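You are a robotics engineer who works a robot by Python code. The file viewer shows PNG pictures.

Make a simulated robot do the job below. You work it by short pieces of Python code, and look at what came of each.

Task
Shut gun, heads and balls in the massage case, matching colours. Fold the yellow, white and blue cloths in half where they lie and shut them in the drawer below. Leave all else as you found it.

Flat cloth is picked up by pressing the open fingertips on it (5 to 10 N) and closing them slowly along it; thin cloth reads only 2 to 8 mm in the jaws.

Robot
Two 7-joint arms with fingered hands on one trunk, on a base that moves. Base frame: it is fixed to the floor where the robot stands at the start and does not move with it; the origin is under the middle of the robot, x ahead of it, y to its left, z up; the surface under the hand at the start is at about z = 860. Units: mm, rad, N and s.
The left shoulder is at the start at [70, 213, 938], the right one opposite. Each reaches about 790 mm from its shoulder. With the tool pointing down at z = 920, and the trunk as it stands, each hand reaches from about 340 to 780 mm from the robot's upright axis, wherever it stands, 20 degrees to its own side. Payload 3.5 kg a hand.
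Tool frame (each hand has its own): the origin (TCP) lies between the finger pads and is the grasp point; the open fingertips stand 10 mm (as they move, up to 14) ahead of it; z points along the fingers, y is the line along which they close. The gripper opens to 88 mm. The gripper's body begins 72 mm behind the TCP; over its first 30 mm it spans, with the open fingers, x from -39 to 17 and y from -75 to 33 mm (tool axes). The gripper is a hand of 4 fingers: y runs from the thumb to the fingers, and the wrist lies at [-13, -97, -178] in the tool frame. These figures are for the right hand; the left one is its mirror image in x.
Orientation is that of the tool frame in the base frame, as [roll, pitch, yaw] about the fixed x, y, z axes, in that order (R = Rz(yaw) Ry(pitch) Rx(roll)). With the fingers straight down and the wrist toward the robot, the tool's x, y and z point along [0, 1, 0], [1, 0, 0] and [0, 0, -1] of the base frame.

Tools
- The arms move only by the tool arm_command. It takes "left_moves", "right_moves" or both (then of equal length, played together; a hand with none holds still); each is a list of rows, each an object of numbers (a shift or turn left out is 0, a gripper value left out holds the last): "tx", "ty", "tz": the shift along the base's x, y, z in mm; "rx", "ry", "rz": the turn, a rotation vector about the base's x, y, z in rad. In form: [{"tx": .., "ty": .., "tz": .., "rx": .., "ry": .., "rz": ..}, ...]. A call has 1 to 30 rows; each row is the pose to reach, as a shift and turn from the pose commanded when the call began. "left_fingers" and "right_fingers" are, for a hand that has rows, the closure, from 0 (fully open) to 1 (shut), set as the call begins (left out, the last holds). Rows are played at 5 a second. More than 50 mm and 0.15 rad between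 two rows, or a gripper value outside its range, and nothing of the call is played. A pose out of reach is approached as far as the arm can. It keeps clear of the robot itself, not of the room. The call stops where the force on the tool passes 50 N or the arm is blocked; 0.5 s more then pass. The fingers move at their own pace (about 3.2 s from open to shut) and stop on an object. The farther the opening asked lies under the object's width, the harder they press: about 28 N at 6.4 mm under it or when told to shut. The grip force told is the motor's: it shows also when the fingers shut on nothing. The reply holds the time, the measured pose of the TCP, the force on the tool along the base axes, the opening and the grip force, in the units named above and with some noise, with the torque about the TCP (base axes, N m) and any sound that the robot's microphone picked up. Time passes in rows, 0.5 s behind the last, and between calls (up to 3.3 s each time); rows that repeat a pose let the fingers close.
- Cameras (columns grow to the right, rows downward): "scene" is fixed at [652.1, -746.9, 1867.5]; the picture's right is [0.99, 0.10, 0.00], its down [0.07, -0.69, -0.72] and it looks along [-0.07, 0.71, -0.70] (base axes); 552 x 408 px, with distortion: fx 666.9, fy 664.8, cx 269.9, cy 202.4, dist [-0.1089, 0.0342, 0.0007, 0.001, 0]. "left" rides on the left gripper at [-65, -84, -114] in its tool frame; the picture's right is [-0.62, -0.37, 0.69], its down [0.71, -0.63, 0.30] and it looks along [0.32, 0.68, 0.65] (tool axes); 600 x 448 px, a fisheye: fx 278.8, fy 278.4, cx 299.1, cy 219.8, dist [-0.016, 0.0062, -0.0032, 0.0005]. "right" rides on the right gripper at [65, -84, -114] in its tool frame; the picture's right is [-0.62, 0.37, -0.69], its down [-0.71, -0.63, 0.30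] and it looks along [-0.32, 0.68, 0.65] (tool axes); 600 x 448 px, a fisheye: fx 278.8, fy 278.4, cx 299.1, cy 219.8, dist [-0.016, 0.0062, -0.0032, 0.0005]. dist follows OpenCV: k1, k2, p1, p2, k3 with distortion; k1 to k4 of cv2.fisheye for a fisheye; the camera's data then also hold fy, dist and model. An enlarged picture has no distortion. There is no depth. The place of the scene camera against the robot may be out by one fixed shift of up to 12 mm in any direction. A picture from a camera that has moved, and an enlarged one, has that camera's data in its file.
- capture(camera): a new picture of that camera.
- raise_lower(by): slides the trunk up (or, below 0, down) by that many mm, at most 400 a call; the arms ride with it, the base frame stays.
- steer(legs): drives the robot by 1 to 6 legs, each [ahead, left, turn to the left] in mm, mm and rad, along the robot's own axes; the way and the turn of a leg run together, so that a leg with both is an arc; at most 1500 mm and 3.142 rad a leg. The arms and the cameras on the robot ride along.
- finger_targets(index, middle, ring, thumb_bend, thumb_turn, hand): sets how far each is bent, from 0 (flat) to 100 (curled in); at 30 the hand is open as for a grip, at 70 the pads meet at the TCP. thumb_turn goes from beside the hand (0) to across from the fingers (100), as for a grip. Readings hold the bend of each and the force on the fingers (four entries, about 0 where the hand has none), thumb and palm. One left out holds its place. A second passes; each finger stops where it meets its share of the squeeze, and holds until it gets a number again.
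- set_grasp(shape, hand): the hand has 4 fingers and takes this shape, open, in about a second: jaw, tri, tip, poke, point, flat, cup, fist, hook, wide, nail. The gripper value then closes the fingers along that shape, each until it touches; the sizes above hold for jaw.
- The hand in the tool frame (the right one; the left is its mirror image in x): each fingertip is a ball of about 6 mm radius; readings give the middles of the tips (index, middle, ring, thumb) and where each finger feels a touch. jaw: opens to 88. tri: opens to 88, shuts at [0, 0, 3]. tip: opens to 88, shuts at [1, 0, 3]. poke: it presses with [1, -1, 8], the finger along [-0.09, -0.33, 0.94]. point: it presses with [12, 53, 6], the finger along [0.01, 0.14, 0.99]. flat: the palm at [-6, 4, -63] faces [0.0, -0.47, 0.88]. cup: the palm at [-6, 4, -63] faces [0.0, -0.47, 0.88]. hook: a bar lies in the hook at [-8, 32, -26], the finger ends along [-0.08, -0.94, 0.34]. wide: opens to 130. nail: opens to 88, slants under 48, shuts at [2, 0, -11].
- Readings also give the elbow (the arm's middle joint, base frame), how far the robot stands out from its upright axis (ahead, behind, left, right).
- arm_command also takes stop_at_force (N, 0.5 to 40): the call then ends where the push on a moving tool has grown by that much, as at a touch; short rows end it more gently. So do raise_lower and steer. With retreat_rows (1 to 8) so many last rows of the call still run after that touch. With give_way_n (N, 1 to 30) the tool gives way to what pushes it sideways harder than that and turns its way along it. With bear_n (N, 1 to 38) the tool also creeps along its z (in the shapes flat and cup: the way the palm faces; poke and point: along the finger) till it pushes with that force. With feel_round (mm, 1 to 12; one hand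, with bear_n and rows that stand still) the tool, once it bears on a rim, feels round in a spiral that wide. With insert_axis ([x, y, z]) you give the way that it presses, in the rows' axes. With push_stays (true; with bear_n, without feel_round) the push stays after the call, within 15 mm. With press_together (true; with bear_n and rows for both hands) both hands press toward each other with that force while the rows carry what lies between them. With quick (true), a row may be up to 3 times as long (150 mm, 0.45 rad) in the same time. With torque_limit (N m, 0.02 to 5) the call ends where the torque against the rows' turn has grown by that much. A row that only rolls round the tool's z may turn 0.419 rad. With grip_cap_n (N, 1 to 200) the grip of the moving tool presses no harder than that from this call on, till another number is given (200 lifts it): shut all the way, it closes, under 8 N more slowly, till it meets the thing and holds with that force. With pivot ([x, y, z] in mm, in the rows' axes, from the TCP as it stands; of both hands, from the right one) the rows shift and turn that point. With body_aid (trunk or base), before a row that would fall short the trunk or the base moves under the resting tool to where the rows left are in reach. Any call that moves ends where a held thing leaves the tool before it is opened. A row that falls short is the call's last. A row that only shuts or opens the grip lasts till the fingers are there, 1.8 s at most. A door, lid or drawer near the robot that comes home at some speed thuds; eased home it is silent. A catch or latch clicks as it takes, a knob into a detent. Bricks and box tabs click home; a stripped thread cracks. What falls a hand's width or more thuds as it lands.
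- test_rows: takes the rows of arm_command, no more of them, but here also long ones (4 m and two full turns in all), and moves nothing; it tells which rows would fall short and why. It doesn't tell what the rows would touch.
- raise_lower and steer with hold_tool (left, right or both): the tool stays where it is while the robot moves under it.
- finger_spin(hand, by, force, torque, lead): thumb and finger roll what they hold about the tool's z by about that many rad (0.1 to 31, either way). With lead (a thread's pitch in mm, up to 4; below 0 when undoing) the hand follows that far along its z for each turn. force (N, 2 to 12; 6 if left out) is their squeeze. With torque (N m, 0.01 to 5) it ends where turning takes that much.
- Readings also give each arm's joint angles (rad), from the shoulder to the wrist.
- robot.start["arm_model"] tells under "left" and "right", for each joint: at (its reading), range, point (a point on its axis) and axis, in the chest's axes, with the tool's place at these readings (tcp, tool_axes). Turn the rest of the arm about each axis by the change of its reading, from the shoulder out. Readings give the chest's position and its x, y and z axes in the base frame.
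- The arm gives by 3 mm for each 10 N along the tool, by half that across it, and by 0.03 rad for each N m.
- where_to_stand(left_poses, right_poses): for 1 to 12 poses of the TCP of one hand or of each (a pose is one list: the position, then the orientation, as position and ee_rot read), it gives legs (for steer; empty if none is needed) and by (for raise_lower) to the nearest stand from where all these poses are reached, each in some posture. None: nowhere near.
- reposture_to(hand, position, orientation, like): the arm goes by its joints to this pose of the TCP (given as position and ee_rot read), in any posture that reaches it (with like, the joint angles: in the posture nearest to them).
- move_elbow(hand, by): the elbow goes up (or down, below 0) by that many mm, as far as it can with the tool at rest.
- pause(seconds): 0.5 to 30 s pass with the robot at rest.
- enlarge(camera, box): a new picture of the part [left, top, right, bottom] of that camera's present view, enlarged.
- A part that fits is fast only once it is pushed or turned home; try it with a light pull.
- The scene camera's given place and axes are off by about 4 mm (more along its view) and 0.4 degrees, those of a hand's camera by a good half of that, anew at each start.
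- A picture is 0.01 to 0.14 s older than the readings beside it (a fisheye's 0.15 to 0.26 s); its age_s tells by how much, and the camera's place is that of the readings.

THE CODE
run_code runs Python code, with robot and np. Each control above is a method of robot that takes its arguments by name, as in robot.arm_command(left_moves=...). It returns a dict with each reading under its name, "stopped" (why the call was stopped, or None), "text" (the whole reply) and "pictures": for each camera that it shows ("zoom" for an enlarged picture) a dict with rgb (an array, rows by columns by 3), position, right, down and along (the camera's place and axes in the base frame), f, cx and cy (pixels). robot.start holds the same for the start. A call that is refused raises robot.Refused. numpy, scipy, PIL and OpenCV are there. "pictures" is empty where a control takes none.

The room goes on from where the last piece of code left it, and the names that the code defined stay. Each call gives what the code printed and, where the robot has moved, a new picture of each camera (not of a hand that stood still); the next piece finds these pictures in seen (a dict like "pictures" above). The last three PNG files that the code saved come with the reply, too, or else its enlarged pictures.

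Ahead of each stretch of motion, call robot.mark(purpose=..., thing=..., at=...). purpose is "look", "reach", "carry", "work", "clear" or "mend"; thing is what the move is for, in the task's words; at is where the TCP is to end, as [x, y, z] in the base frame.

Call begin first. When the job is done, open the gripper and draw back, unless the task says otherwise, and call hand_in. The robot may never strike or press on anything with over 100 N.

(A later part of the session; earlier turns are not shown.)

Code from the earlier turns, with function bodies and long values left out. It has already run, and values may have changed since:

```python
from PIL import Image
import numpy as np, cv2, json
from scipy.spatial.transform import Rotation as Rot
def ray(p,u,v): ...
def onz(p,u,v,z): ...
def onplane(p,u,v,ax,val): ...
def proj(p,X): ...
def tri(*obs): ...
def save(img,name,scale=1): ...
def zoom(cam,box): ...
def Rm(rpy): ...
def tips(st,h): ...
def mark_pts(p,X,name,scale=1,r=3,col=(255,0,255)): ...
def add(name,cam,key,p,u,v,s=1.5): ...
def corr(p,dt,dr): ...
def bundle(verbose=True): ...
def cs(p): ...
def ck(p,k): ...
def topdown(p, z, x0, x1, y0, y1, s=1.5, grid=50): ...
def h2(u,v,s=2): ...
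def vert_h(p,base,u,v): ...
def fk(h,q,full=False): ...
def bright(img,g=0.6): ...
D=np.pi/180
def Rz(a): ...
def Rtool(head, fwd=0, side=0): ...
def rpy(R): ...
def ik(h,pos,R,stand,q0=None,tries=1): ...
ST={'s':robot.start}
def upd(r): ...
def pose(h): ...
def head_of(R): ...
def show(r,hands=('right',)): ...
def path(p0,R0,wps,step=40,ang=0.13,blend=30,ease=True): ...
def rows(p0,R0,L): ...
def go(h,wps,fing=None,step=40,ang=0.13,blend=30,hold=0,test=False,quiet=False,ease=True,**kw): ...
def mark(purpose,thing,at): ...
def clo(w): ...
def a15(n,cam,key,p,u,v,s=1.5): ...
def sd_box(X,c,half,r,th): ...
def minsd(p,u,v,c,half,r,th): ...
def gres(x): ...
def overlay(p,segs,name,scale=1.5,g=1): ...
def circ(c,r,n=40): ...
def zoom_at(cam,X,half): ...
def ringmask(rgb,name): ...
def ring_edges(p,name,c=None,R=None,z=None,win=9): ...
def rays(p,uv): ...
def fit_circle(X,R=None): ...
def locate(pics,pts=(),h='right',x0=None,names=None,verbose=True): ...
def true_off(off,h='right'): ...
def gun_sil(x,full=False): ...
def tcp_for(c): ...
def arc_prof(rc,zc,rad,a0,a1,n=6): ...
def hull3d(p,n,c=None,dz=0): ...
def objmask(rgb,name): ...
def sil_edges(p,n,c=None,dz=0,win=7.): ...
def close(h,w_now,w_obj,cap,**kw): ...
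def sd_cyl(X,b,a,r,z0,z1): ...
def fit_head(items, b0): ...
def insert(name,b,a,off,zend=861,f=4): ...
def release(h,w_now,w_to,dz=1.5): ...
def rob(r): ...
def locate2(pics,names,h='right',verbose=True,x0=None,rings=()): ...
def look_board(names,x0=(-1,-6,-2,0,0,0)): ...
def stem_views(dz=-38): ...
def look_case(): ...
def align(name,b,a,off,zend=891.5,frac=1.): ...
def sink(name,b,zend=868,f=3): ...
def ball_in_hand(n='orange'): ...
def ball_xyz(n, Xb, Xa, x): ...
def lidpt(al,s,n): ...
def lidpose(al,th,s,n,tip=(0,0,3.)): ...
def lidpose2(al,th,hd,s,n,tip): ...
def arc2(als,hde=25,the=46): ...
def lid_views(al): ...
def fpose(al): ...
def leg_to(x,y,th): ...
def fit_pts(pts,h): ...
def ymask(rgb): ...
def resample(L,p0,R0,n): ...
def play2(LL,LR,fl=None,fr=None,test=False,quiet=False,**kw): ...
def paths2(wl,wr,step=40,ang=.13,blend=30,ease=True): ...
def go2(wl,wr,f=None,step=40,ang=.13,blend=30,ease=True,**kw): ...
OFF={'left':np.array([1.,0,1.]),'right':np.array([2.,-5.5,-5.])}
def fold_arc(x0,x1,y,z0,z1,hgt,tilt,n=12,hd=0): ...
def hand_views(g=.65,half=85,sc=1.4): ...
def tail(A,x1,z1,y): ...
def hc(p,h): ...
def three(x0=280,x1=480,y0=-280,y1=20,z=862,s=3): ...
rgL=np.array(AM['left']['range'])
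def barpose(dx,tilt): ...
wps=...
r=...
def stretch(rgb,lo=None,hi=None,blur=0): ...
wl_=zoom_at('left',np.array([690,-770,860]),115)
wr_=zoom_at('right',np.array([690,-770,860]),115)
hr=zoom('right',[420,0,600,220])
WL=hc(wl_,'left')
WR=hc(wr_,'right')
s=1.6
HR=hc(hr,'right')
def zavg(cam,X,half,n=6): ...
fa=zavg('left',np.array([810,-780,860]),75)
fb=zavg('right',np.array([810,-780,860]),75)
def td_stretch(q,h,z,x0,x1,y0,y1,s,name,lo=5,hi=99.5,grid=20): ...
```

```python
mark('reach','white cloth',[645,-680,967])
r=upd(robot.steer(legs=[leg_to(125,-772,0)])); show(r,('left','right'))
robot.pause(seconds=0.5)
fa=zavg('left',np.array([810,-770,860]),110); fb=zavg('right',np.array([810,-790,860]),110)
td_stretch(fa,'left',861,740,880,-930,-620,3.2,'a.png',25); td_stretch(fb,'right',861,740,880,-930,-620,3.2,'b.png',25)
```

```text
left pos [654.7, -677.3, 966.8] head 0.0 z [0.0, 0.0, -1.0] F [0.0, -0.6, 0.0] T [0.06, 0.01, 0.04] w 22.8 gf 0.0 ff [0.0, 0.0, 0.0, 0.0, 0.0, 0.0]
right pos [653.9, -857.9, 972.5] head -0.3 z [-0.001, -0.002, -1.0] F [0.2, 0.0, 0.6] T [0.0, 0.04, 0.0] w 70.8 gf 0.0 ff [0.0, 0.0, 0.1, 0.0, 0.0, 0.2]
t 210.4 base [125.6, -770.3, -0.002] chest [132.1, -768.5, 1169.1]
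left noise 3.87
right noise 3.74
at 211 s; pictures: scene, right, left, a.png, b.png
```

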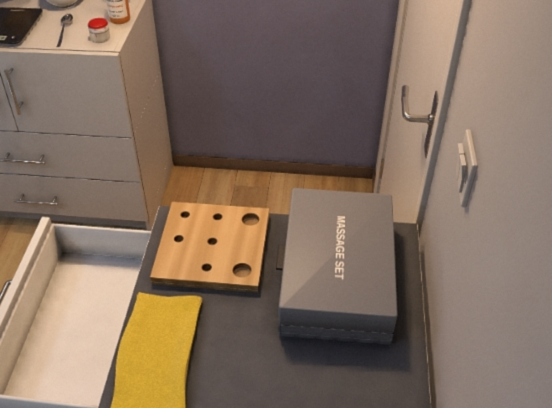

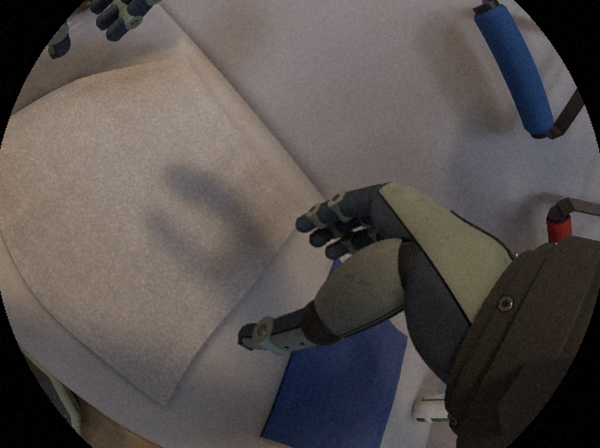

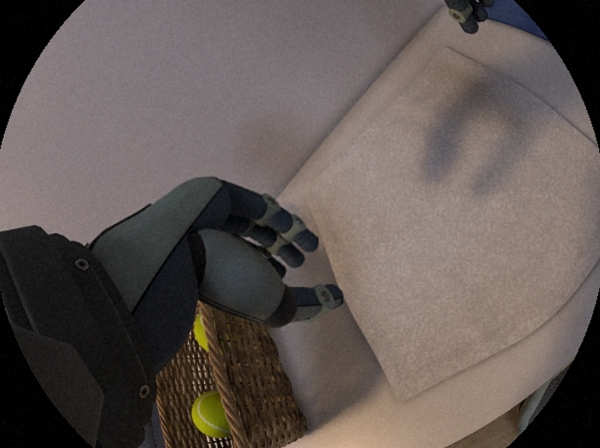

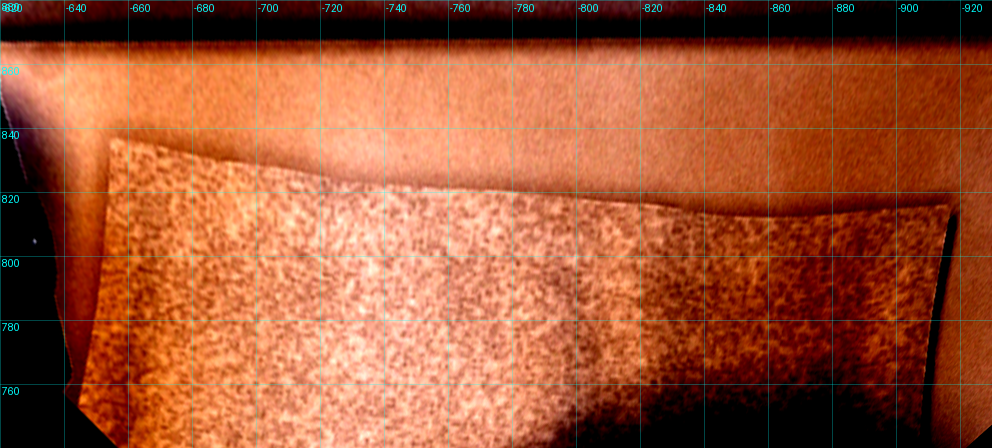

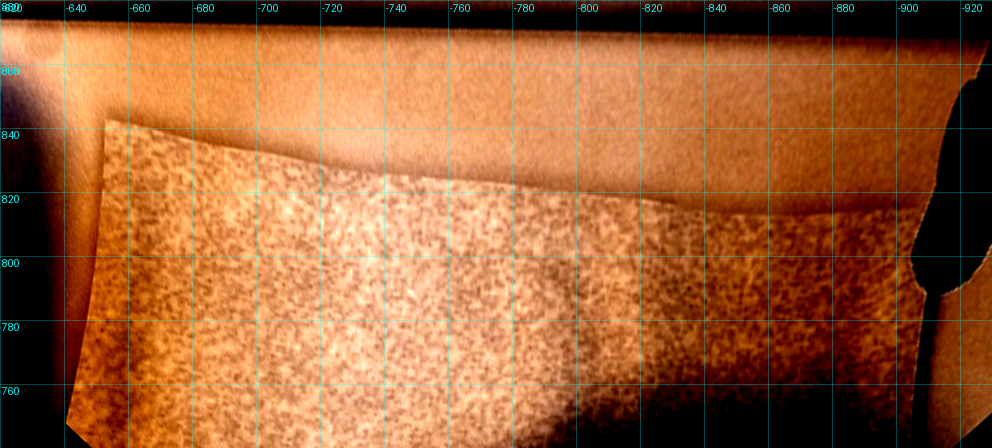

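```python
na=zavg('left',np.array([570,-700,860]),110,4); nb=zavg('right',np.array([560,-830,860]),110,4)
td_stretch(na,'left',861,500,640,-930,-620,3.2,'c.png',15); td_stretch(nb,'right',861,500,640,-930,-620,3.2,'d.png',15)
Image.fromarray(np.vstack([np.array(Image.open('c.png')),np.array(Image.open('d.png'))])).save('s.png')
Rw=Rtool(-5,0)
TL=np.array([810,-692,886.])-OFF['left']; TR=np.array([793,-878,886.])-OFF['right']
mark('reach','white cloth',TL)
wl=[(TL+[-45,4,35],Rw),(TL,Rw)]; wr=[(TR+[-45,4,35],Rw),(TR,Rw)]
A,B=paths2(wl,wr,step=28,blend=30); play2(A,B,test=True)
r=play2(A,B,clo(28),clo(28))
robot.pause(seconds=0.5)
fa=zavg('left',np.array([825,-700,861]),75); fb=zavg('right',np.array([810,-870,861]),75)
td_stretch(fa,'left',861,770,870,-760,-640,7,'a.png',30,grid=10); td_stretch(fb,'right',861,750,850,-930,-810,7,'b.png',30,grid=10)
print(tips(ST['s'],'left').round(1)+OFF['left']); print(tips(ST['s'],'right').round(1)+OFF['right'])
```

```text
left noise 3.69
right noise 3.84
8 rows: left hand would fall short: row 2, 3, 4, 5, 6, 7, 8 (row 2: joint 3, 7 at its end (1 is at the shoulder); short by 18.0 mm and 0.017 rad; another posture of the arm reaches the last pose; with body_aid the robot looks for a place from which the rows are in reach)
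left pos [675.2, -681.4, 957.6] head -0.5 z [-0.002, 0.009, -1.0] F [0.4, -0.6, 0.2] T [0.06, 0.08, 0.03] w 25.2 gf 0.0 ff [0.0, 0.0, 0.0, 0.0, 0.0, 0.0]
right pos [686.1, -861.5, 955.6] head -1.6 z [-0.004, -0.002, -1.0] F [0.0, 0.1, 0.3] T [-0.02, 0.01, -0.01] w 40.4 gf 0.2 ff [0.0, 0.0, 0.0, 0.1, 0.0, 0.0]
t 211.8 base [125.7, -770.3, -0.002] chest [133.0, -768.6, 1169.1]
  >> left hand out of reach, approached as far as the arm can: row 2 (row 2: joint 3, 7 at its end (1 is at the shoulder); short by 18.0 mm and 0.017 rad) | left joints allow a turn about the tool's z of: [0.0, -0.349] | right joints allow a turn about the tool's z of: [1.047, -2.793]
left noise 3.74
right noise 3.95
[[ 697.6 -686.8  956.7]
 [ 697.2 -672.   956.4]
 [ 697.6 -658.1  959.7]
 [ 656.4 -680.7  957.2]]
[[ 713.6 -863.1  945.8]
 [ 712.1 -877.9  948. ]
 [ 710.7 -891.7  950.3]
 [ 661.2 -865.9  948.1]]
at 212 s; pictures: scene, right, left, s.png, a.png, b.png
```

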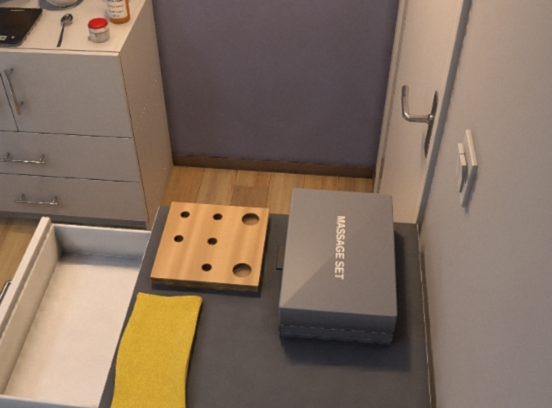

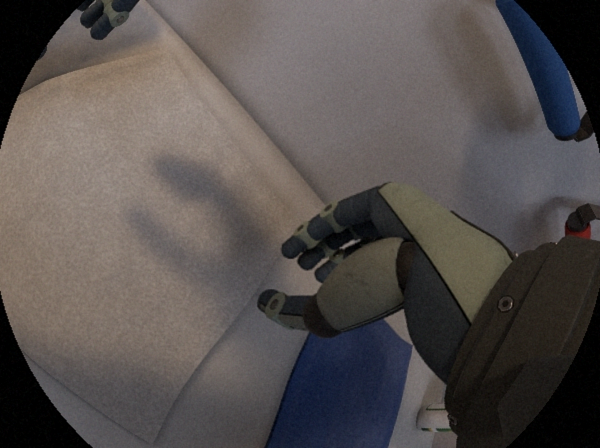

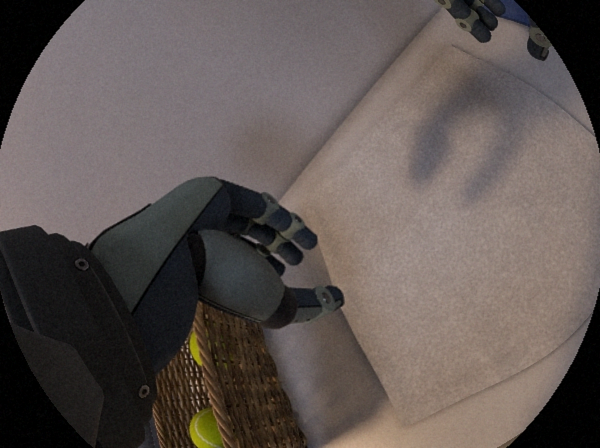

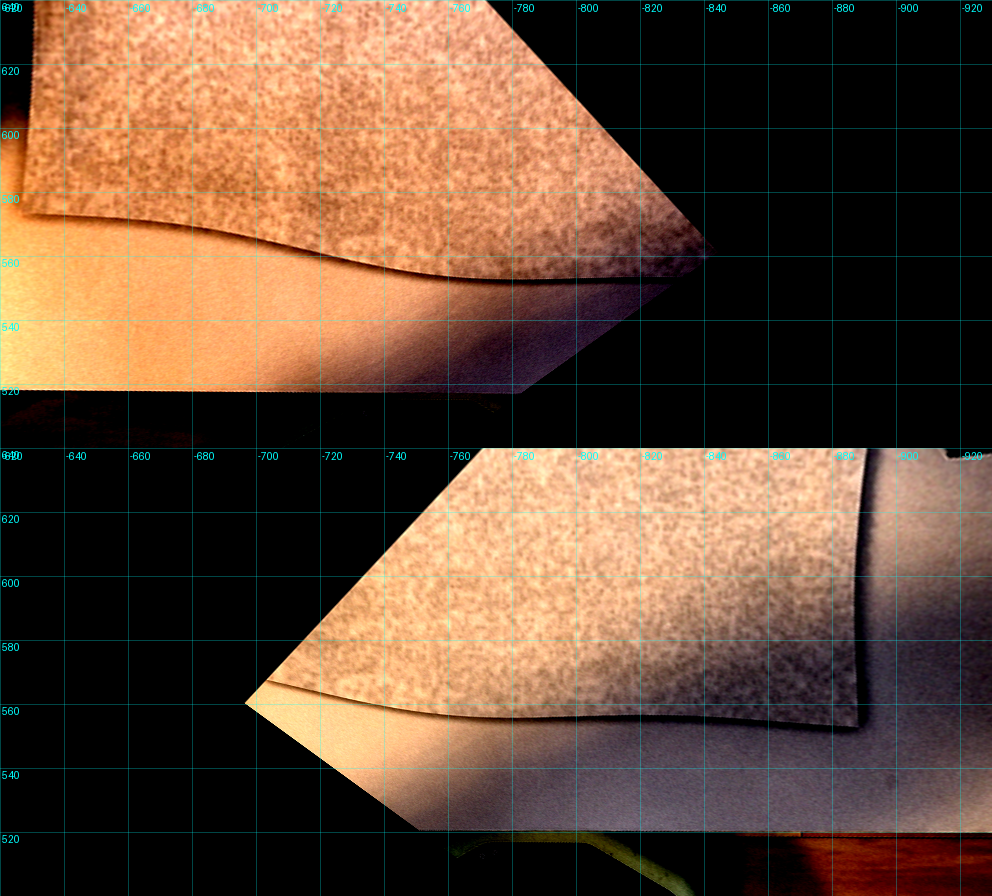

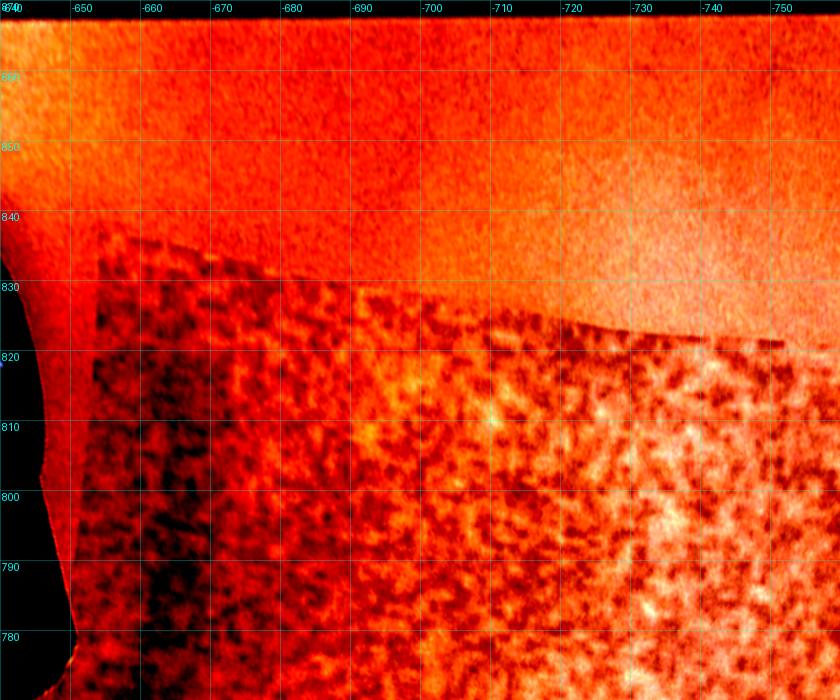

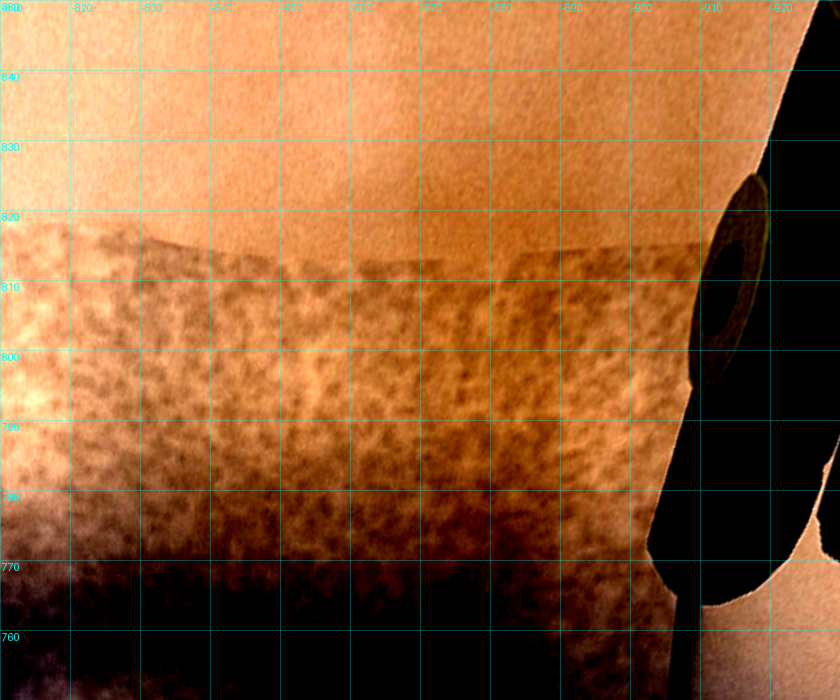

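```python
s_=ST['s']; print(s_['left_joint angles'],s_['left_elbow'],s_['right_joint angles'],s_['right_elbow'])
print(rgL.round(2).tolist())
stand=(133,-768.6,0,1169)
good=np.array([2.203, 0.274, 0.869, 1.925, 0.899, 0.251, -0.007])
for P in (pose('left')[0],TL,TL+[-45,4,35]):
    e,q=ik('left',P,Rw,stand,good); pts=fk('left',q,True)[2]
    print(P,round(e,1),q.round(2),(pts[3]+[133,-768.6,1169]).round())
```

```text
[0.667, 0.136, 2.543, 1.866, -0.483, 1.834, -3.021] [399.9, -532.1, 953.1] [2.323, 0.04, 0.518, 1.813, 0.539, 0.103, 0.103] [431.0, -980.0, 1352.9]
[[-1.15, 2.97], [-0.4, 2.57], [-2.57, 2.57], [0.03, 2.51], [-1.47, 1.47], [-2.01, 2.01], [-3.0, 3.0]]
[ 675.2 -681.4  957.6] 0.0 [ 2.2  0.3  0.8  1.8  0.8  0.2 -0.2] [ 451. -489. 1314.]
[ 808.  -692.   883.5] 0.0 [ 1.8  0.   0.7  1.   0.5 -0.1 -0.4] [ 493. -566. 1215.]
[ 763.  -688.   918.5] 0.0 [ 2.   0.1  0.8  1.4  0.6  0.1 -0.4] [ 481. -531. 1263.]
at 212 s; pictures: none, as the robot has not moved
```

```python
def selfmotion(h,P,R,stand,q,target_dz=+1,n=60):
    bx,by,bh,cz=stand; Rb=Rz(bh*D); p=Rb.T@(np.array(P,float)-[bx,by,cz]); Rl=Rb.T@R
    q=np.array(q,float); out=[]; prev=None
    def err(q):
        a,B=fk(h,q); return np.r_[a-p,Rot.from_matrix(B@Rl.T).as_rotvec()*200]
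    def J(q): return np.array([(err(q+1e-5*np.eye(7)[i])-err(q))/1e-5 for i in range(7)]).T
    for k in range(n):
        for it in range(5): q=q-np.linalg.pinv(J(q))@err(q)
        out.append((q.copy(),fk(h,q,True)[2][3]))
        nv=np.linalg.svd(J(q))[2][-1]
        if prev is None:
            if (fk(h,q+1e-3*nv,True)[2][3][2]-out[-1][1][2])*target_dz<0: nv=-nv
        elif nv@prev<0: nv=-nv
        prev=nv; q=q+nv*0.25
    return out
P,R_=pose('left')
for q,e in selfmotion('left',P,R_,stand,s_['left_joint angles'],1,22):
    print(q.round(2),e.round(),'LIMIT' if (np.any(q<rgL[:,0]) or np.any(q>rgL[:,1])) else '')
```

```text
[ 0.7  0.1  2.5  1.9 -0.5  1.8 -3. ] [ 268.  235. -217.] LIMIT
[ 0.7  0.2  2.5  1.8 -0.7  1.8 -3.1] [ 276.  244. -208.] LIMIT
[ 0.8  0.2  2.4  1.8 -0.9  1.9 -3.2] [ 285.  251. -197.] LIMIT
[ 0.8  0.2  2.3  1.8 -1.1  1.9 -3.3] [ 295.  258. -184.] LIMIT
[ 0.9  0.3  2.2  1.8 -1.2  1.9 -3.4] [ 305.  264. -169.] LIMIT
[ 1.   0.3  2.   1.7 -1.4  2.  -3.5] [ 316.  269. -151.] LIMIT
[ 1.1  0.3  1.9  1.7 -1.6  2.1 -3.6] [ 326.  274. -131.] LIMIT
[ 1.2  0.3  1.8  1.6 -1.8  2.1 -3.6] [ 335.  277. -109.] LIMIT
[ 1.3  0.3  1.6  1.6 -1.9  2.2 -3.6] [344. 279. -85.] LIMIT
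[ 1.4  0.3  1.5  1.6 -2.   2.4 -3.6] [350. 278. -61.] LIMIT
[ 1.5  0.3  1.3  1.5 -2.1  2.5 -3.6] [355. 273. -36.] LIMIT
[ 1.6  0.3  1.1  1.5 -2.2  2.6 -3.5] [359. 265. -13.] LIMIT
[ 1.6  0.2  1.   1.5 -2.3  2.7 -3.5] [361. 254.   9.] LIMIT
[ 1.7  0.2  0.8  1.4 -2.4  2.8 -3.4] [361. 239.  29.] LIMIT
[ 1.8  0.1  0.7  1.4 -2.5  2.9 -3.4] [360. 222.  46.] LIMIT
[ 1.9  0.   0.5  1.4 -2.7  2.9 -3.3] [358. 201.  60.] LIMIT
[ 1.9 -0.1  0.4  1.4 -2.8  3.  -3.1] [354. 179.  69.] LIMIT
[ 1.9 -0.2  0.2  1.3 -2.9  3.1 -3. ] [349. 157.  74.] LIMIT
[ 1.9 -0.3  0.1  1.3 -3.   3.1 -2.9] [343. 134.  75.] LIMIT
[ 1.9 -0.4 -0.1  1.3 -3.1  3.1 -2.8] [337. 111.  72.] LIMIT
[ 1.9 -0.5 -0.2  1.3 -3.2  3.1 -2.7] [330.  91.  66.] LIMIT
[ 1.9 -0.5 -0.4  1.3 -3.4  3.1 -2.5] [323.  72.  56.] LIMIT
at 212 s; pictures: none, as the robot has not moved
```

```python
qa=np.array(s_['left_joint angles']); C=np.array([133,-768.6,1169])
HP=np.array([[0,0,10],[39,62,0],[-20,62,-40],[39,-57,-50],[-65,-84,-114],[13,-97,-178]])
def sweep(qa,qb,n=9):
    for t in np.linspace(0,1,n):
        p,R,pts=fk('left',qa+(qb-qa)*t,True); X=p+C+HP@R.T
        print('%.2f'%t,'tcp',(p+C).round(),'z',R[:,2].round(2),'box',X.min(0).round(),X.max(0).round(),'elbow',(pts[3]+C).round())
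for P in ([675,-681,958],[700,-670,990],[763,-688,940]):
    e,qb=ik('left',np.array(P,float),Rw,stand,good); print(P,qb.round(2)); sweep(qa,qb)
```

```text
[675, -681, 958] [ 2.2  0.3  0.8  1.8  0.8  0.2 -0.2]
0.00 tcp [ 674. -681.  961.] z [ 0.  0. -1.] box [ 576. -747.  951.] [ 736. -642. 1139.] elbow [ 402. -532.  953.]
0.12 tcp [ 709. -746. 1036.] z [ 0.3 -0.  -0.9] box [ 557. -807. 1026.] [ 769. -705. 1169.] elbow [ 436. -531.  991.]
0.25 tcp [ 712. -822. 1093.] z [ 0.6 -0.1 -0.8] box [ 533. -861. 1085.] [ 768. -770. 1178.] elbow [ 463. -528. 1034.]
0.38 tcp [ 689. -892. 1115.] z [ 0.7 -0.3 -0.7] box [ 514. -914. 1108.] [ 744. -804. 1188.] elbow [ 481. -525. 1080.]
0.50 tcp [ 660. -935. 1095.] z [ 0.6 -0.4 -0.7] box [ 506. -959. 1088.] [ 717. -813. 1167.] elbow [ 492. -520. 1127.]
0.62 tcp [ 642. -936. 1045.] z [ 0.5 -0.4 -0.8] box [ 498. -967. 1037.] [ 705. -801. 1127.] elbow [ 494. -514. 1176.]
0.75 tcp [ 644. -888.  992.] z [ 0.3 -0.3 -0.9] box [ 510. -927.  983.] [ 713. -770. 1114.] elbow [ 488. -507. 1224.]
0.88 tcp [ 660. -798.  958.] z [ 0.1 -0.1 -1. ] box [ 542. -838.  948.] [ 733. -721. 1116.] elbow [ 473. -498. 1270.]
1.00 tcp [ 675. -681.  958.] z [ 0.  0. -1.] box [ 580. -738.  948.] [ 740. -637. 1136.] elbow [ 451. -489. 1314.]
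[700, -670, 990] [ 2.2  0.3  0.8  1.7  0.8  0.1 -0.3]
0.00 tcp [ 674. -681.  961.] z [ 0.  0. -1.] box [ 576. -747.  951.] [ 736. -642. 1139.] elbow [ 402. -532.  953.]
0.12 tcp [ 714. -744. 1037.] z [ 0.4  0.  -0.9] box [ 560. -806. 1028.] [ 773. -703. 1169.] elbow [ 437. -530.  993.]
0.25 tcp [ 721. -819. 1096.] z [ 0.6 -0.1 -0.8] box [ 540. -859. 1088.] [ 776. -767. 1178.] elbow [ 464. -527. 1037.]
0.38 tcp [ 702. -888. 1120.] z [ 0.7 -0.3 -0.7] box [ 526. -913. 1113.] [ 756. -801. 1192.] elbow [ 483. -523. 1084.]
0.50 tcp [ 678. -930. 1102.] z [ 0.6 -0.4 -0.7] box [ 523. -957. 1095.] [ 734. -809. 1173.] elbow [ 492. -517. 1134.]
0.62 tcp [ 666. -928. 1056.] z [ 0.5 -0.4 -0.8] box [ 520. -962. 1048.] [ 727. -796. 1137.] elbow [ 493. -511. 1184.]
0.75 tcp [ 672. -878. 1008.] z [ 0.3 -0.3 -0.9] box [ 536. -919.  999.] [ 740. -763. 1130.] elbow [ 485. -503. 1233.]
0.88 tcp [ 689. -786.  982.] z [ 0.1 -0.1 -1. ] box [ 568. -828.  972.] [ 761. -712. 1140.] elbow [ 468. -494. 1280.]
1.00 tcp [ 700. -670.  990.] z [ 0.  0. -1.] box [ 605. -727.  980.] [ 765. -626. 1168.] elbow [ 443. -484. 1324.]
[763, -688, 940] [ 2.   0.2  0.8  1.4  0.7  0.  -0.4]
0.00 tcp [ 674. -681.  961.] z [ 0.  0. -1.] box [ 576. -747.  951.] [ 736. -642. 1139.] elbow [ 402. -532.  953.]
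0.12 tcp [ 715. -749. 1014.] z [ 0.3  0.  -0.9] box [ 568. -812. 1004.] [ 775. -708. 1153.] elbow [ 433. -536.  986.]
0.25 tcp [ 729. -826. 1053.] z [ 0.5 -0.1 -0.8] box [ 555. -869. 1045.] [ 786. -776. 1151.] elbow [ 458. -539. 1023.]
0.38 tcp [ 721. -896. 1063.] z [ 0.6 -0.2 -0.8] box [ 547. -922. 1055.] [ 778. -818. 1134.] elbow [ 477. -541. 1062.]
0.50 tcp [ 706. -939. 1039.] z [ 0.6 -0.3 -0.8] box [ 550. -968. 1031.] [ 766. -830. 1109.] elbow [ 489. -541. 1104.]
0.62 tcp [ 701. -940.  992.] z [ 0.4 -0.3 -0.8] box [ 556. -974.  983.] [ 765. -818. 1085.] elbow [ 496. -540. 1146.]
0.75 tcp [ 713. -892.  945.] z [ 0.3 -0.2 -0.9] box [ 578. -933.  936.] [ 782. -785. 1074.] elbow [ 496. -538. 1190.]
0.88 tcp [ 738. -803.  923.] z [ 0.1 -0.1 -1. ] box [ 620. -843.  913.] [ 810. -732. 1083.] elbow [ 489. -534. 1233.]
1.00 tcp [ 763. -688.  940.] z [ 0. -0. -1.] box [ 668. -745.  930.] [ 828. -644. 1118.] elbow [ 476. -529. 1275.]
at 212 s; pictures: none, as the robot has not moved
```

```python
for P,tl_ in (([735,-684,945],30),([735,-684,945],40)):
    q=qa.copy()
    for t in np.linspace(0,1,8)[1:]:
        e,q=ik('left',pose('left')[0]*(1-t)+np.array(P)*t,Rtool(0,tl_*t),stand,q)
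    print(P,tl_,e.round(1),q.round(2))
    for qq,el in selfmotion('left',P,Rtool(0,tl_),stand,q,1,20)[::2]:
        print('  ',qq.round(2),(el+C).round(),'LIMIT' if (np.any(qq<rgL[:,0]) or np.any(qq>rgL[:,1])) else '')
    go('left',[(np.array(P,float),Rtool(0,tl_))],test=True)
```

```text
[735, -684, 945] 30 0.0 [ 0.6  0.3  2.3  1.8 -0.6  1.2 -2.8]
   [ 0.6  0.3  2.3  1.8 -0.6  1.2 -2.8] [ 378. -482.  943.] 
   [ 0.7  0.5  2.1  1.9 -0.4  1.2 -2.5] [ 396. -445.  976.] 
   [ 0.9  0.6  2.   1.9 -0.2  1.2 -2.1] [ 411. -422. 1010.] 
   [ 1.   0.6  1.9  1.9  0.1  1.2 -1.7] [ 426. -410. 1044.] 
   [ 1.2  0.6  1.7  1.9  0.3  1.2 -1.4] [ 441. -407. 1082.] 
   [ 1.4  0.6  1.5  1.8  0.6  1.2 -1. ] [ 457. -414. 1124.] 
   [ 1.6  0.5  1.3  1.8  0.7  1.1 -0.7] [ 470. -433. 1172.] 
   [ 1.8  0.4  1.   1.8  0.8  1.  -0.3] [ 478. -467. 1224.] 
   [ 2.   0.2  0.7  1.8  0.7  0.9 -0. ] [ 477. -519. 1271.] 
   [ 2.1 -0.1  0.5  1.8  0.6  0.8  0.3] [ 463. -586. 1303.] 
6 rows: every row is in reach
left fingertips at the last pose, as now bent (base frame): [[754.0, -689.0, 952.0], [754.0, -675.0, 951.0], [752.0, -660.0, 955.0], [719.0, -684.0, 932.0]]
[735, -684, 945] 40 0.0 [ 0.6  0.4  2.1  1.8 -0.8  1.  -2.8]
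   [ 0.6  0.4  2.1  1.8 -0.8  1.  -2.8] [ 378. -463.  951.] 
   [ 0.9  0.5  1.8  1.8 -0.9  1.1 -2.6] [ 409. -434.  998.] 
   [ 1.1  0.6  1.5  1.8 -0.8  1.2 -2.3] [ 434. -419. 1048.] 
   [ 1.3  0.6  1.2  1.9 -0.7  1.2 -1.9] [ 451. -416. 1095.] 
   [ 1.5  0.6  1.1  1.9 -0.4  1.3 -1.6] [ 461. -419. 1135.] 
   [ 1.6  0.5  1.   1.9 -0.1  1.3 -1.2] [ 469. -429. 1168.] 
   [ 1.7  0.5  0.9  1.9  0.2  1.3 -0.8] [ 475. -447. 1195.] 
   [ 1.8  0.4  0.8  1.9  0.5  1.3 -0.5] [ 481. -473. 1220.] 
   [ 1.9  0.2  0.8  1.8  0.7  1.2 -0.1] [ 484. -513. 1244.] 
   [2.  0.  0.6 1.8 0.8 1.1 0.3] [ 480. -569. 1267.] 
7 rows: every row is in reach
left fingertips at the last pose, as now bent (base frame): [[752.0, -689.0, 955.0], [753.0, -675.0, 955.0], [750.0, -660.0, 958.0], [722.0, -684.0, 930.0]]
at 212 s; pictures: scene
```

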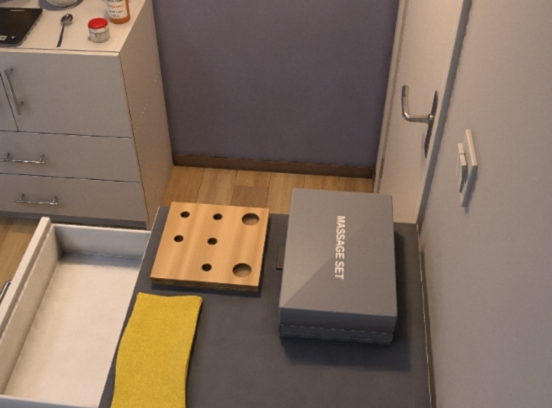

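```python
def ok2(LL,LR):
    (pl,Rl),(pr,Rr)=pose('left'),pose('right')
    idx=np.unique(np.linspace(0,len(LL)-1,min(30,len(LL))).round().astype(int))
    t=robot.test_rows(left_moves=rows(pl,Rl,[LL[i] for i in idx]),right_moves=rows(pr,Rr,[LR[i] for i in idx]))['text']
    good='fall short' not in t
    if not good: print(t)
    return good
mark('mend','white cloth',[735,-684,945])
r=go('left',[(np.array([735,-684,945.]),Rtool(0,30))],fing=clo(28)); print(r['left_joint angles'],r['left_elbow'])
r=upd(robot.move_elbow(hand='left',by=float(1255-r['left_elbow'][2]))); show(r,('left',)); print(r['left_joint angles'],r['left_elbow'])
wl=[(TL+[-25,2,22],Rtool(-4,8)),(TL,Rw)]; wr=[(TR+[-45,4,35],Rw),(TR,Rw)]
A,B=paths2(wl,wr,step=28,blend=30); print(ok2(A,B))
```

```text
left pos [735.4, -684.1, 944.7] head 0.2 z [0.502, -0.001, -0.865] F [-0.4, -0.4, 0.2] T [0.02, 0.01, 0.05] w 25.2 gf 0.1 ff [0.0, 0.0, 0.0, 0.0, 0.0, 0.0]
t 214.1 base [125.7, -770.3, -0.002] chest [132.2, -768.2, 1168.8]
  >> left joints allow a turn about the tool's z of: [1.92, -0.698]
[0.703, 0.438, 2.147, 1.854, -0.51, 1.203, -2.573] [390.0, -453.0, 968.0]
left pos [735.1, -683.8, 944.0] head 0.1 z [0.508, -0.005, -0.861] F [-0.4, -0.6, 0.5] T [0.06, 0.04, 0.07] w 25.2 gf 0.1 ff [0.1, 0.0, 0.0, 0.1, 0.1, 0.0]
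t 216.5 base [125.7, -770.3, -0.002] chest [132.5, -768.4, 1170.1]
  >> left hand out of reach, approached as far as the arm can: row 1
[1.782, 0.422, 1.047, 1.838, 0.728, 1.07, -0.4] [475.0, -457.9, 1215.1]
True
at 217 s; pictures: scene, left
```

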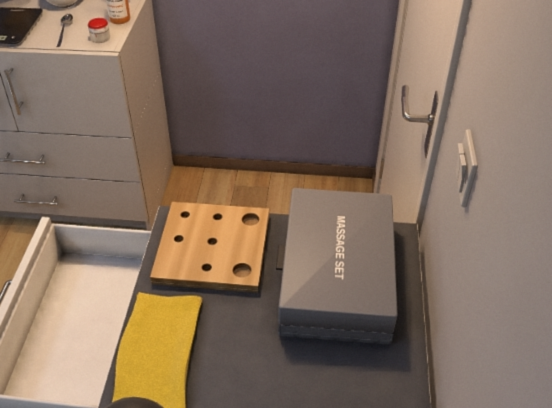

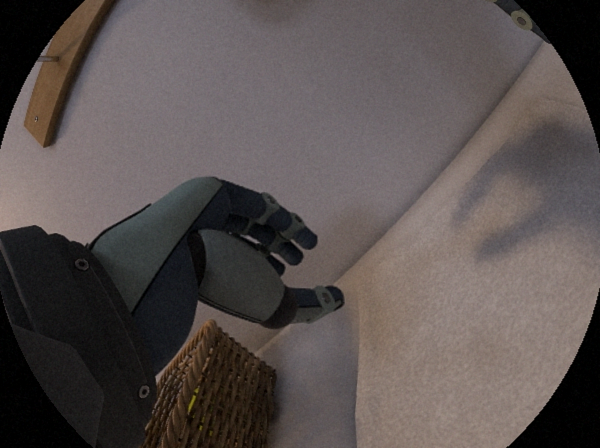

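```python
mark('reach','white cloth',TL)
r=play2(A,B,None,clo(27))
print(r['left_joint angles'],r['left_elbow'],r['right_joint angles'],r['right_elbow'])
robot.pause(seconds=0.5)
fa=zavg('left',np.array([820,-700,861]),75); fb=zavg('right',np.array([805,-870,861]),75)
td_stretch(fa,'left',861,770,880,-760,-640,7,'a.png',20,grid=10); td_stretch(fb,'right',861,750,860,-930,-810,7,'b.png',20,grid=10)
print(tips(ST['s'],'left').round(1)+OFF['left']); print(tips(ST['s'],'right').round(1)+OFF['right'])
```

```text
left pos [808.4, -692.7, 884.5] head -5.1 z [-0.009, 0.001, -1.0] F [0.1, 0.0, 0.1] T [0.0, 0.01, 0.02] w 25.2 gf 0.0 ff [0.0, 0.0, 0.0, 0.0, 0.0, 0.0]
right pos [790.9, -871.8, 890.7] head -5.3 z [0.004, -0.0, -1.0] F [0.4, 0.0, 0.5] T [0.0, 0.07, 0.01] w 26.8 gf 0.1 ff [0.1, 0.0, 0.0, 0.0, 0.1, 0.1]
t 218.2 base [125.7, -770.3, -0.002] chest [133.4, -768.4, 1170.1]
  >> left joints allow a turn about the tool's z of: [1.047, -0.524] | right joints allow a turn about the tool's z of: [0.698, -1.396]
[1.677, 0.134, 1.065, 0.949, 0.771, 0.099, -0.742] [494.1, -542.1, 1187.9] [1.958, -0.054, 0.407, 1.216, 0.461, -0.056, -0.017] [479.9, -955.0, 1257.1]
left noise 5.53
right noise 3.69
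[[ 830.3 -699.8  883.5]
 [ 831.  -685.   883. ]
 [ 832.6 -671.1  886.2]
 [ 789.7 -690.4  884.3]]
[[ 811.6 -874.9  881.1]
 [ 811.2 -889.2  883.1]
 [ 811.1 -903.5  886.1]
 [ 773.3 -876.1  882.8]]
at 219 s; pictures: scene, right, left, a.png, b.png
```

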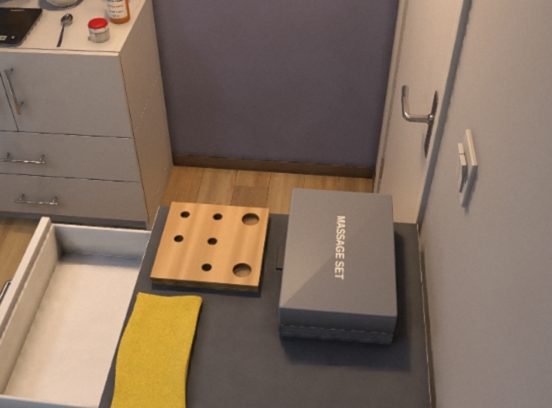

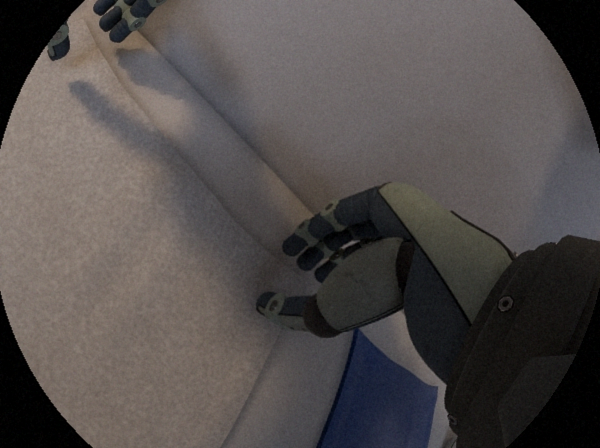

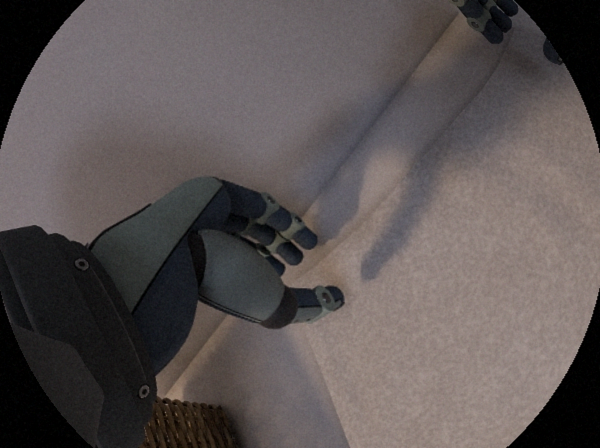

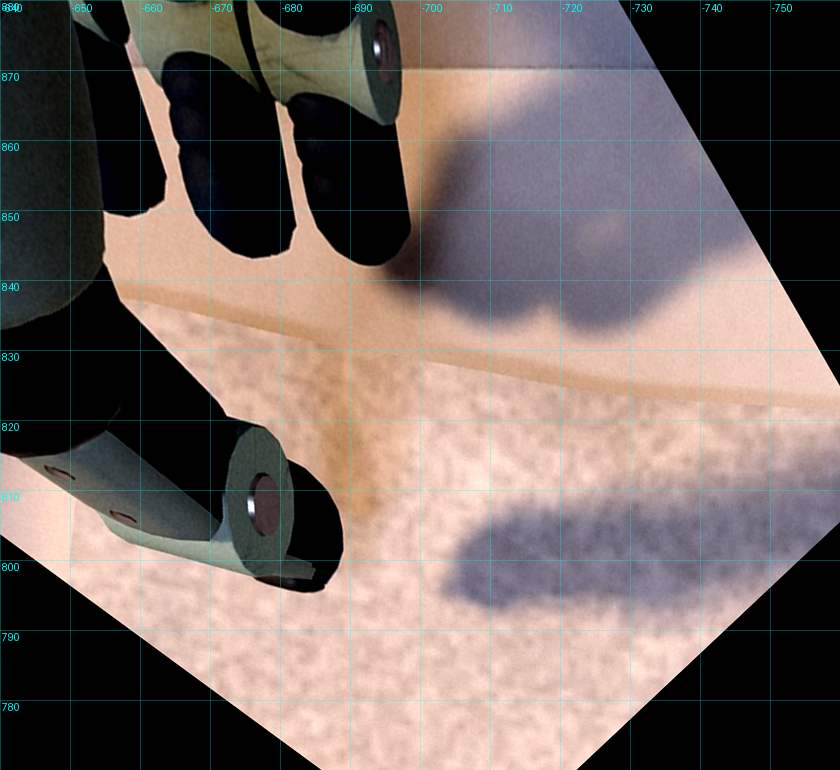

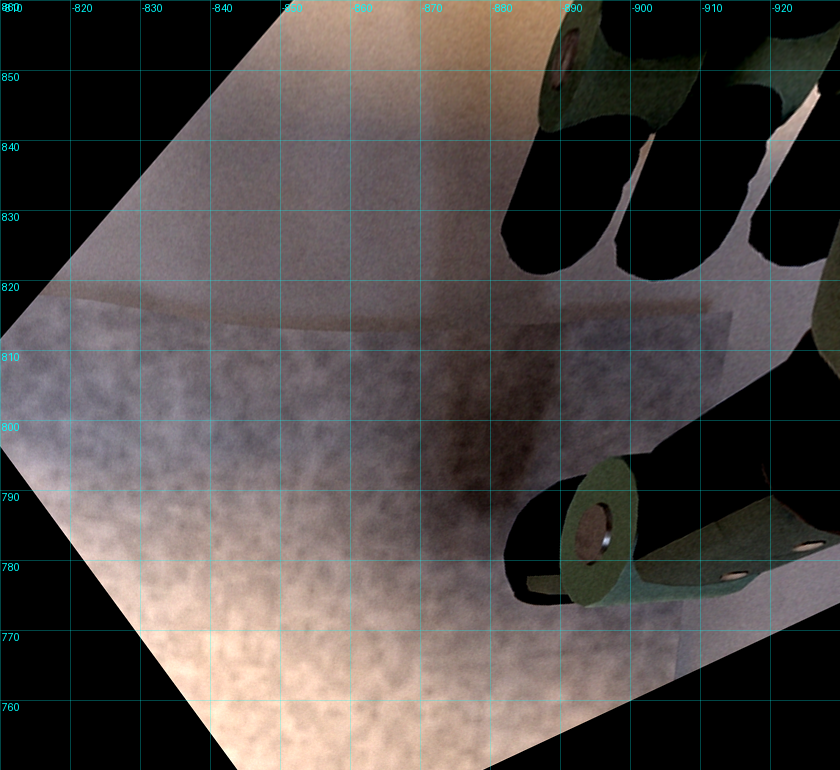

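```python
mark('reach','white cloth',[807,-692,868])
zs=[-3,-5,-6,-6,-6,-6]
r=upd(robot.arm_command(left_moves=[dict(tx=-1,tz=z) for z in zs],right_moves=[dict(tx=0.5,tz=z) for z in zs],bear_n=6)); show(r,('left','right'))
```

```text
left pos [806.9, -692.6, 867.0] head -5.1 z [-0.006, 0.0, -1.0] F [0.0, -0.6, 3.6] T [0.1, 0.0, 0.04] w 29.2 gf 0.2 ff [0.0, 0.0, 0.1, 0.1, 0.1, 0.0]
right pos [791.6, -872.0, 873.2] head -5.3 z [0.007, 0.001, -1.0] F [-0.2, -0.1, 4.9] T [0.01, 0.08, 0.0] w 27.2 gf 0.1 ff [0.0, 0.0, 0.0, 0.0, 0.0, 0.1]
t 220.4 base [125.7, -770.3, -0.002] chest [132.0, -768.6, 1170.1]
  >> left joints allow a turn about the tool's z of: [1.047, -0.524] | right joints allow a turn about the tool's z of: [0.698, -1.396]
at 220 s; pictures: scene, right, left
```

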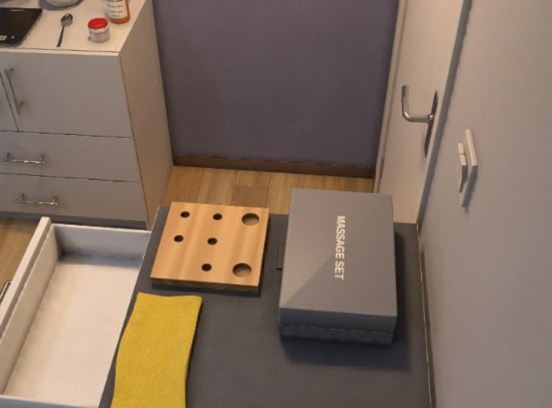

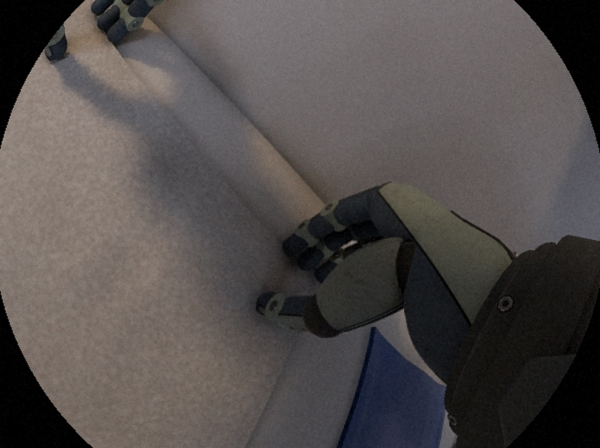

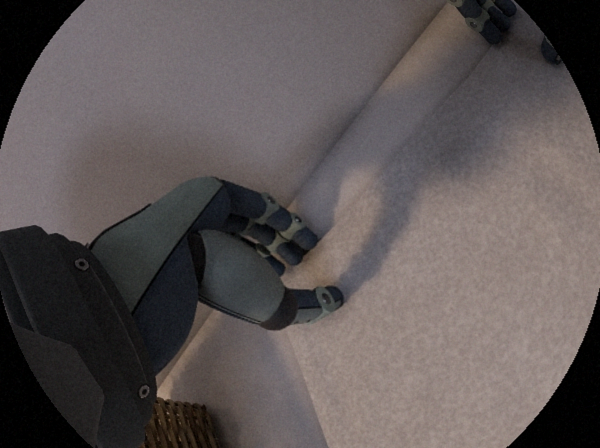

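```python
PL0,PR0=pose('left')[0],pose('right')[0]
d=Rz(-5*D)@np.array([-1.,0,0])
ds=[2.7,5.4,8.1,10.8,13,13,13]
mv=[dict(tx=float(d[0]*a),ty=float(d[1]*a)) for a in ds]
mark('reach','white cloth',PL0+d*13)
r=upd(robot.arm_command(left_moves=mv,right_moves=mv,left_fingers=1.0,right_fingers=1.0,bear_n=6)); show(r,('left','right'))
def hv(half=70,n=3,sc=1.3,lo=2):
    out={}
    for h,nm in (('left','a.png'),('right','b.png')):
        P,R=pose(h); q=zavg(h,P+R@[0,0,10],half,n); out[h]=q
        x=np.array(q['rgb'],np.float32); a,b=np.percentile(x,lo),np.percentile(x,99.7)
        save((np.clip((x-a)/(b-a),0,1)**1.0*255).astype(np.uint8),nm,sc)
    return out
o=hv()
```

```text
left pos [794.4, -692.3, 867.4] head -5.1 z [-0.004, -0.002, -1.0] F [0.2, -1.4, 5.8] T [0.06, 0.06, 0.03] w 0.0 gf 27.8 ff [0.0, 0.1, 0.0, 0.0, 0.0, 0.0]
right pos [779.1, -870.6, 873.8] head -5.3 z [0.007, 0.001, -1.0] F [0.2, 0.4, 6.7] T [0.03, 0.12, 0.0] w 0.0 gf 28.1 ff [0.0, 0.0, 0.1, 0.0, 0.1, 0.1]
t 222.3 base [125.7, -770.3, -0.002] chest [131.3, -768.6, 1170.4]
  >> left joints allow a turn about the tool's z of: [1.047, -0.524] | right joints allow a turn about the tool's z of: [0.698, -1.396]
left noise 3.74
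right noise 3.91
at 223 s; pictures: scene, right, left, a.png, b.png
```

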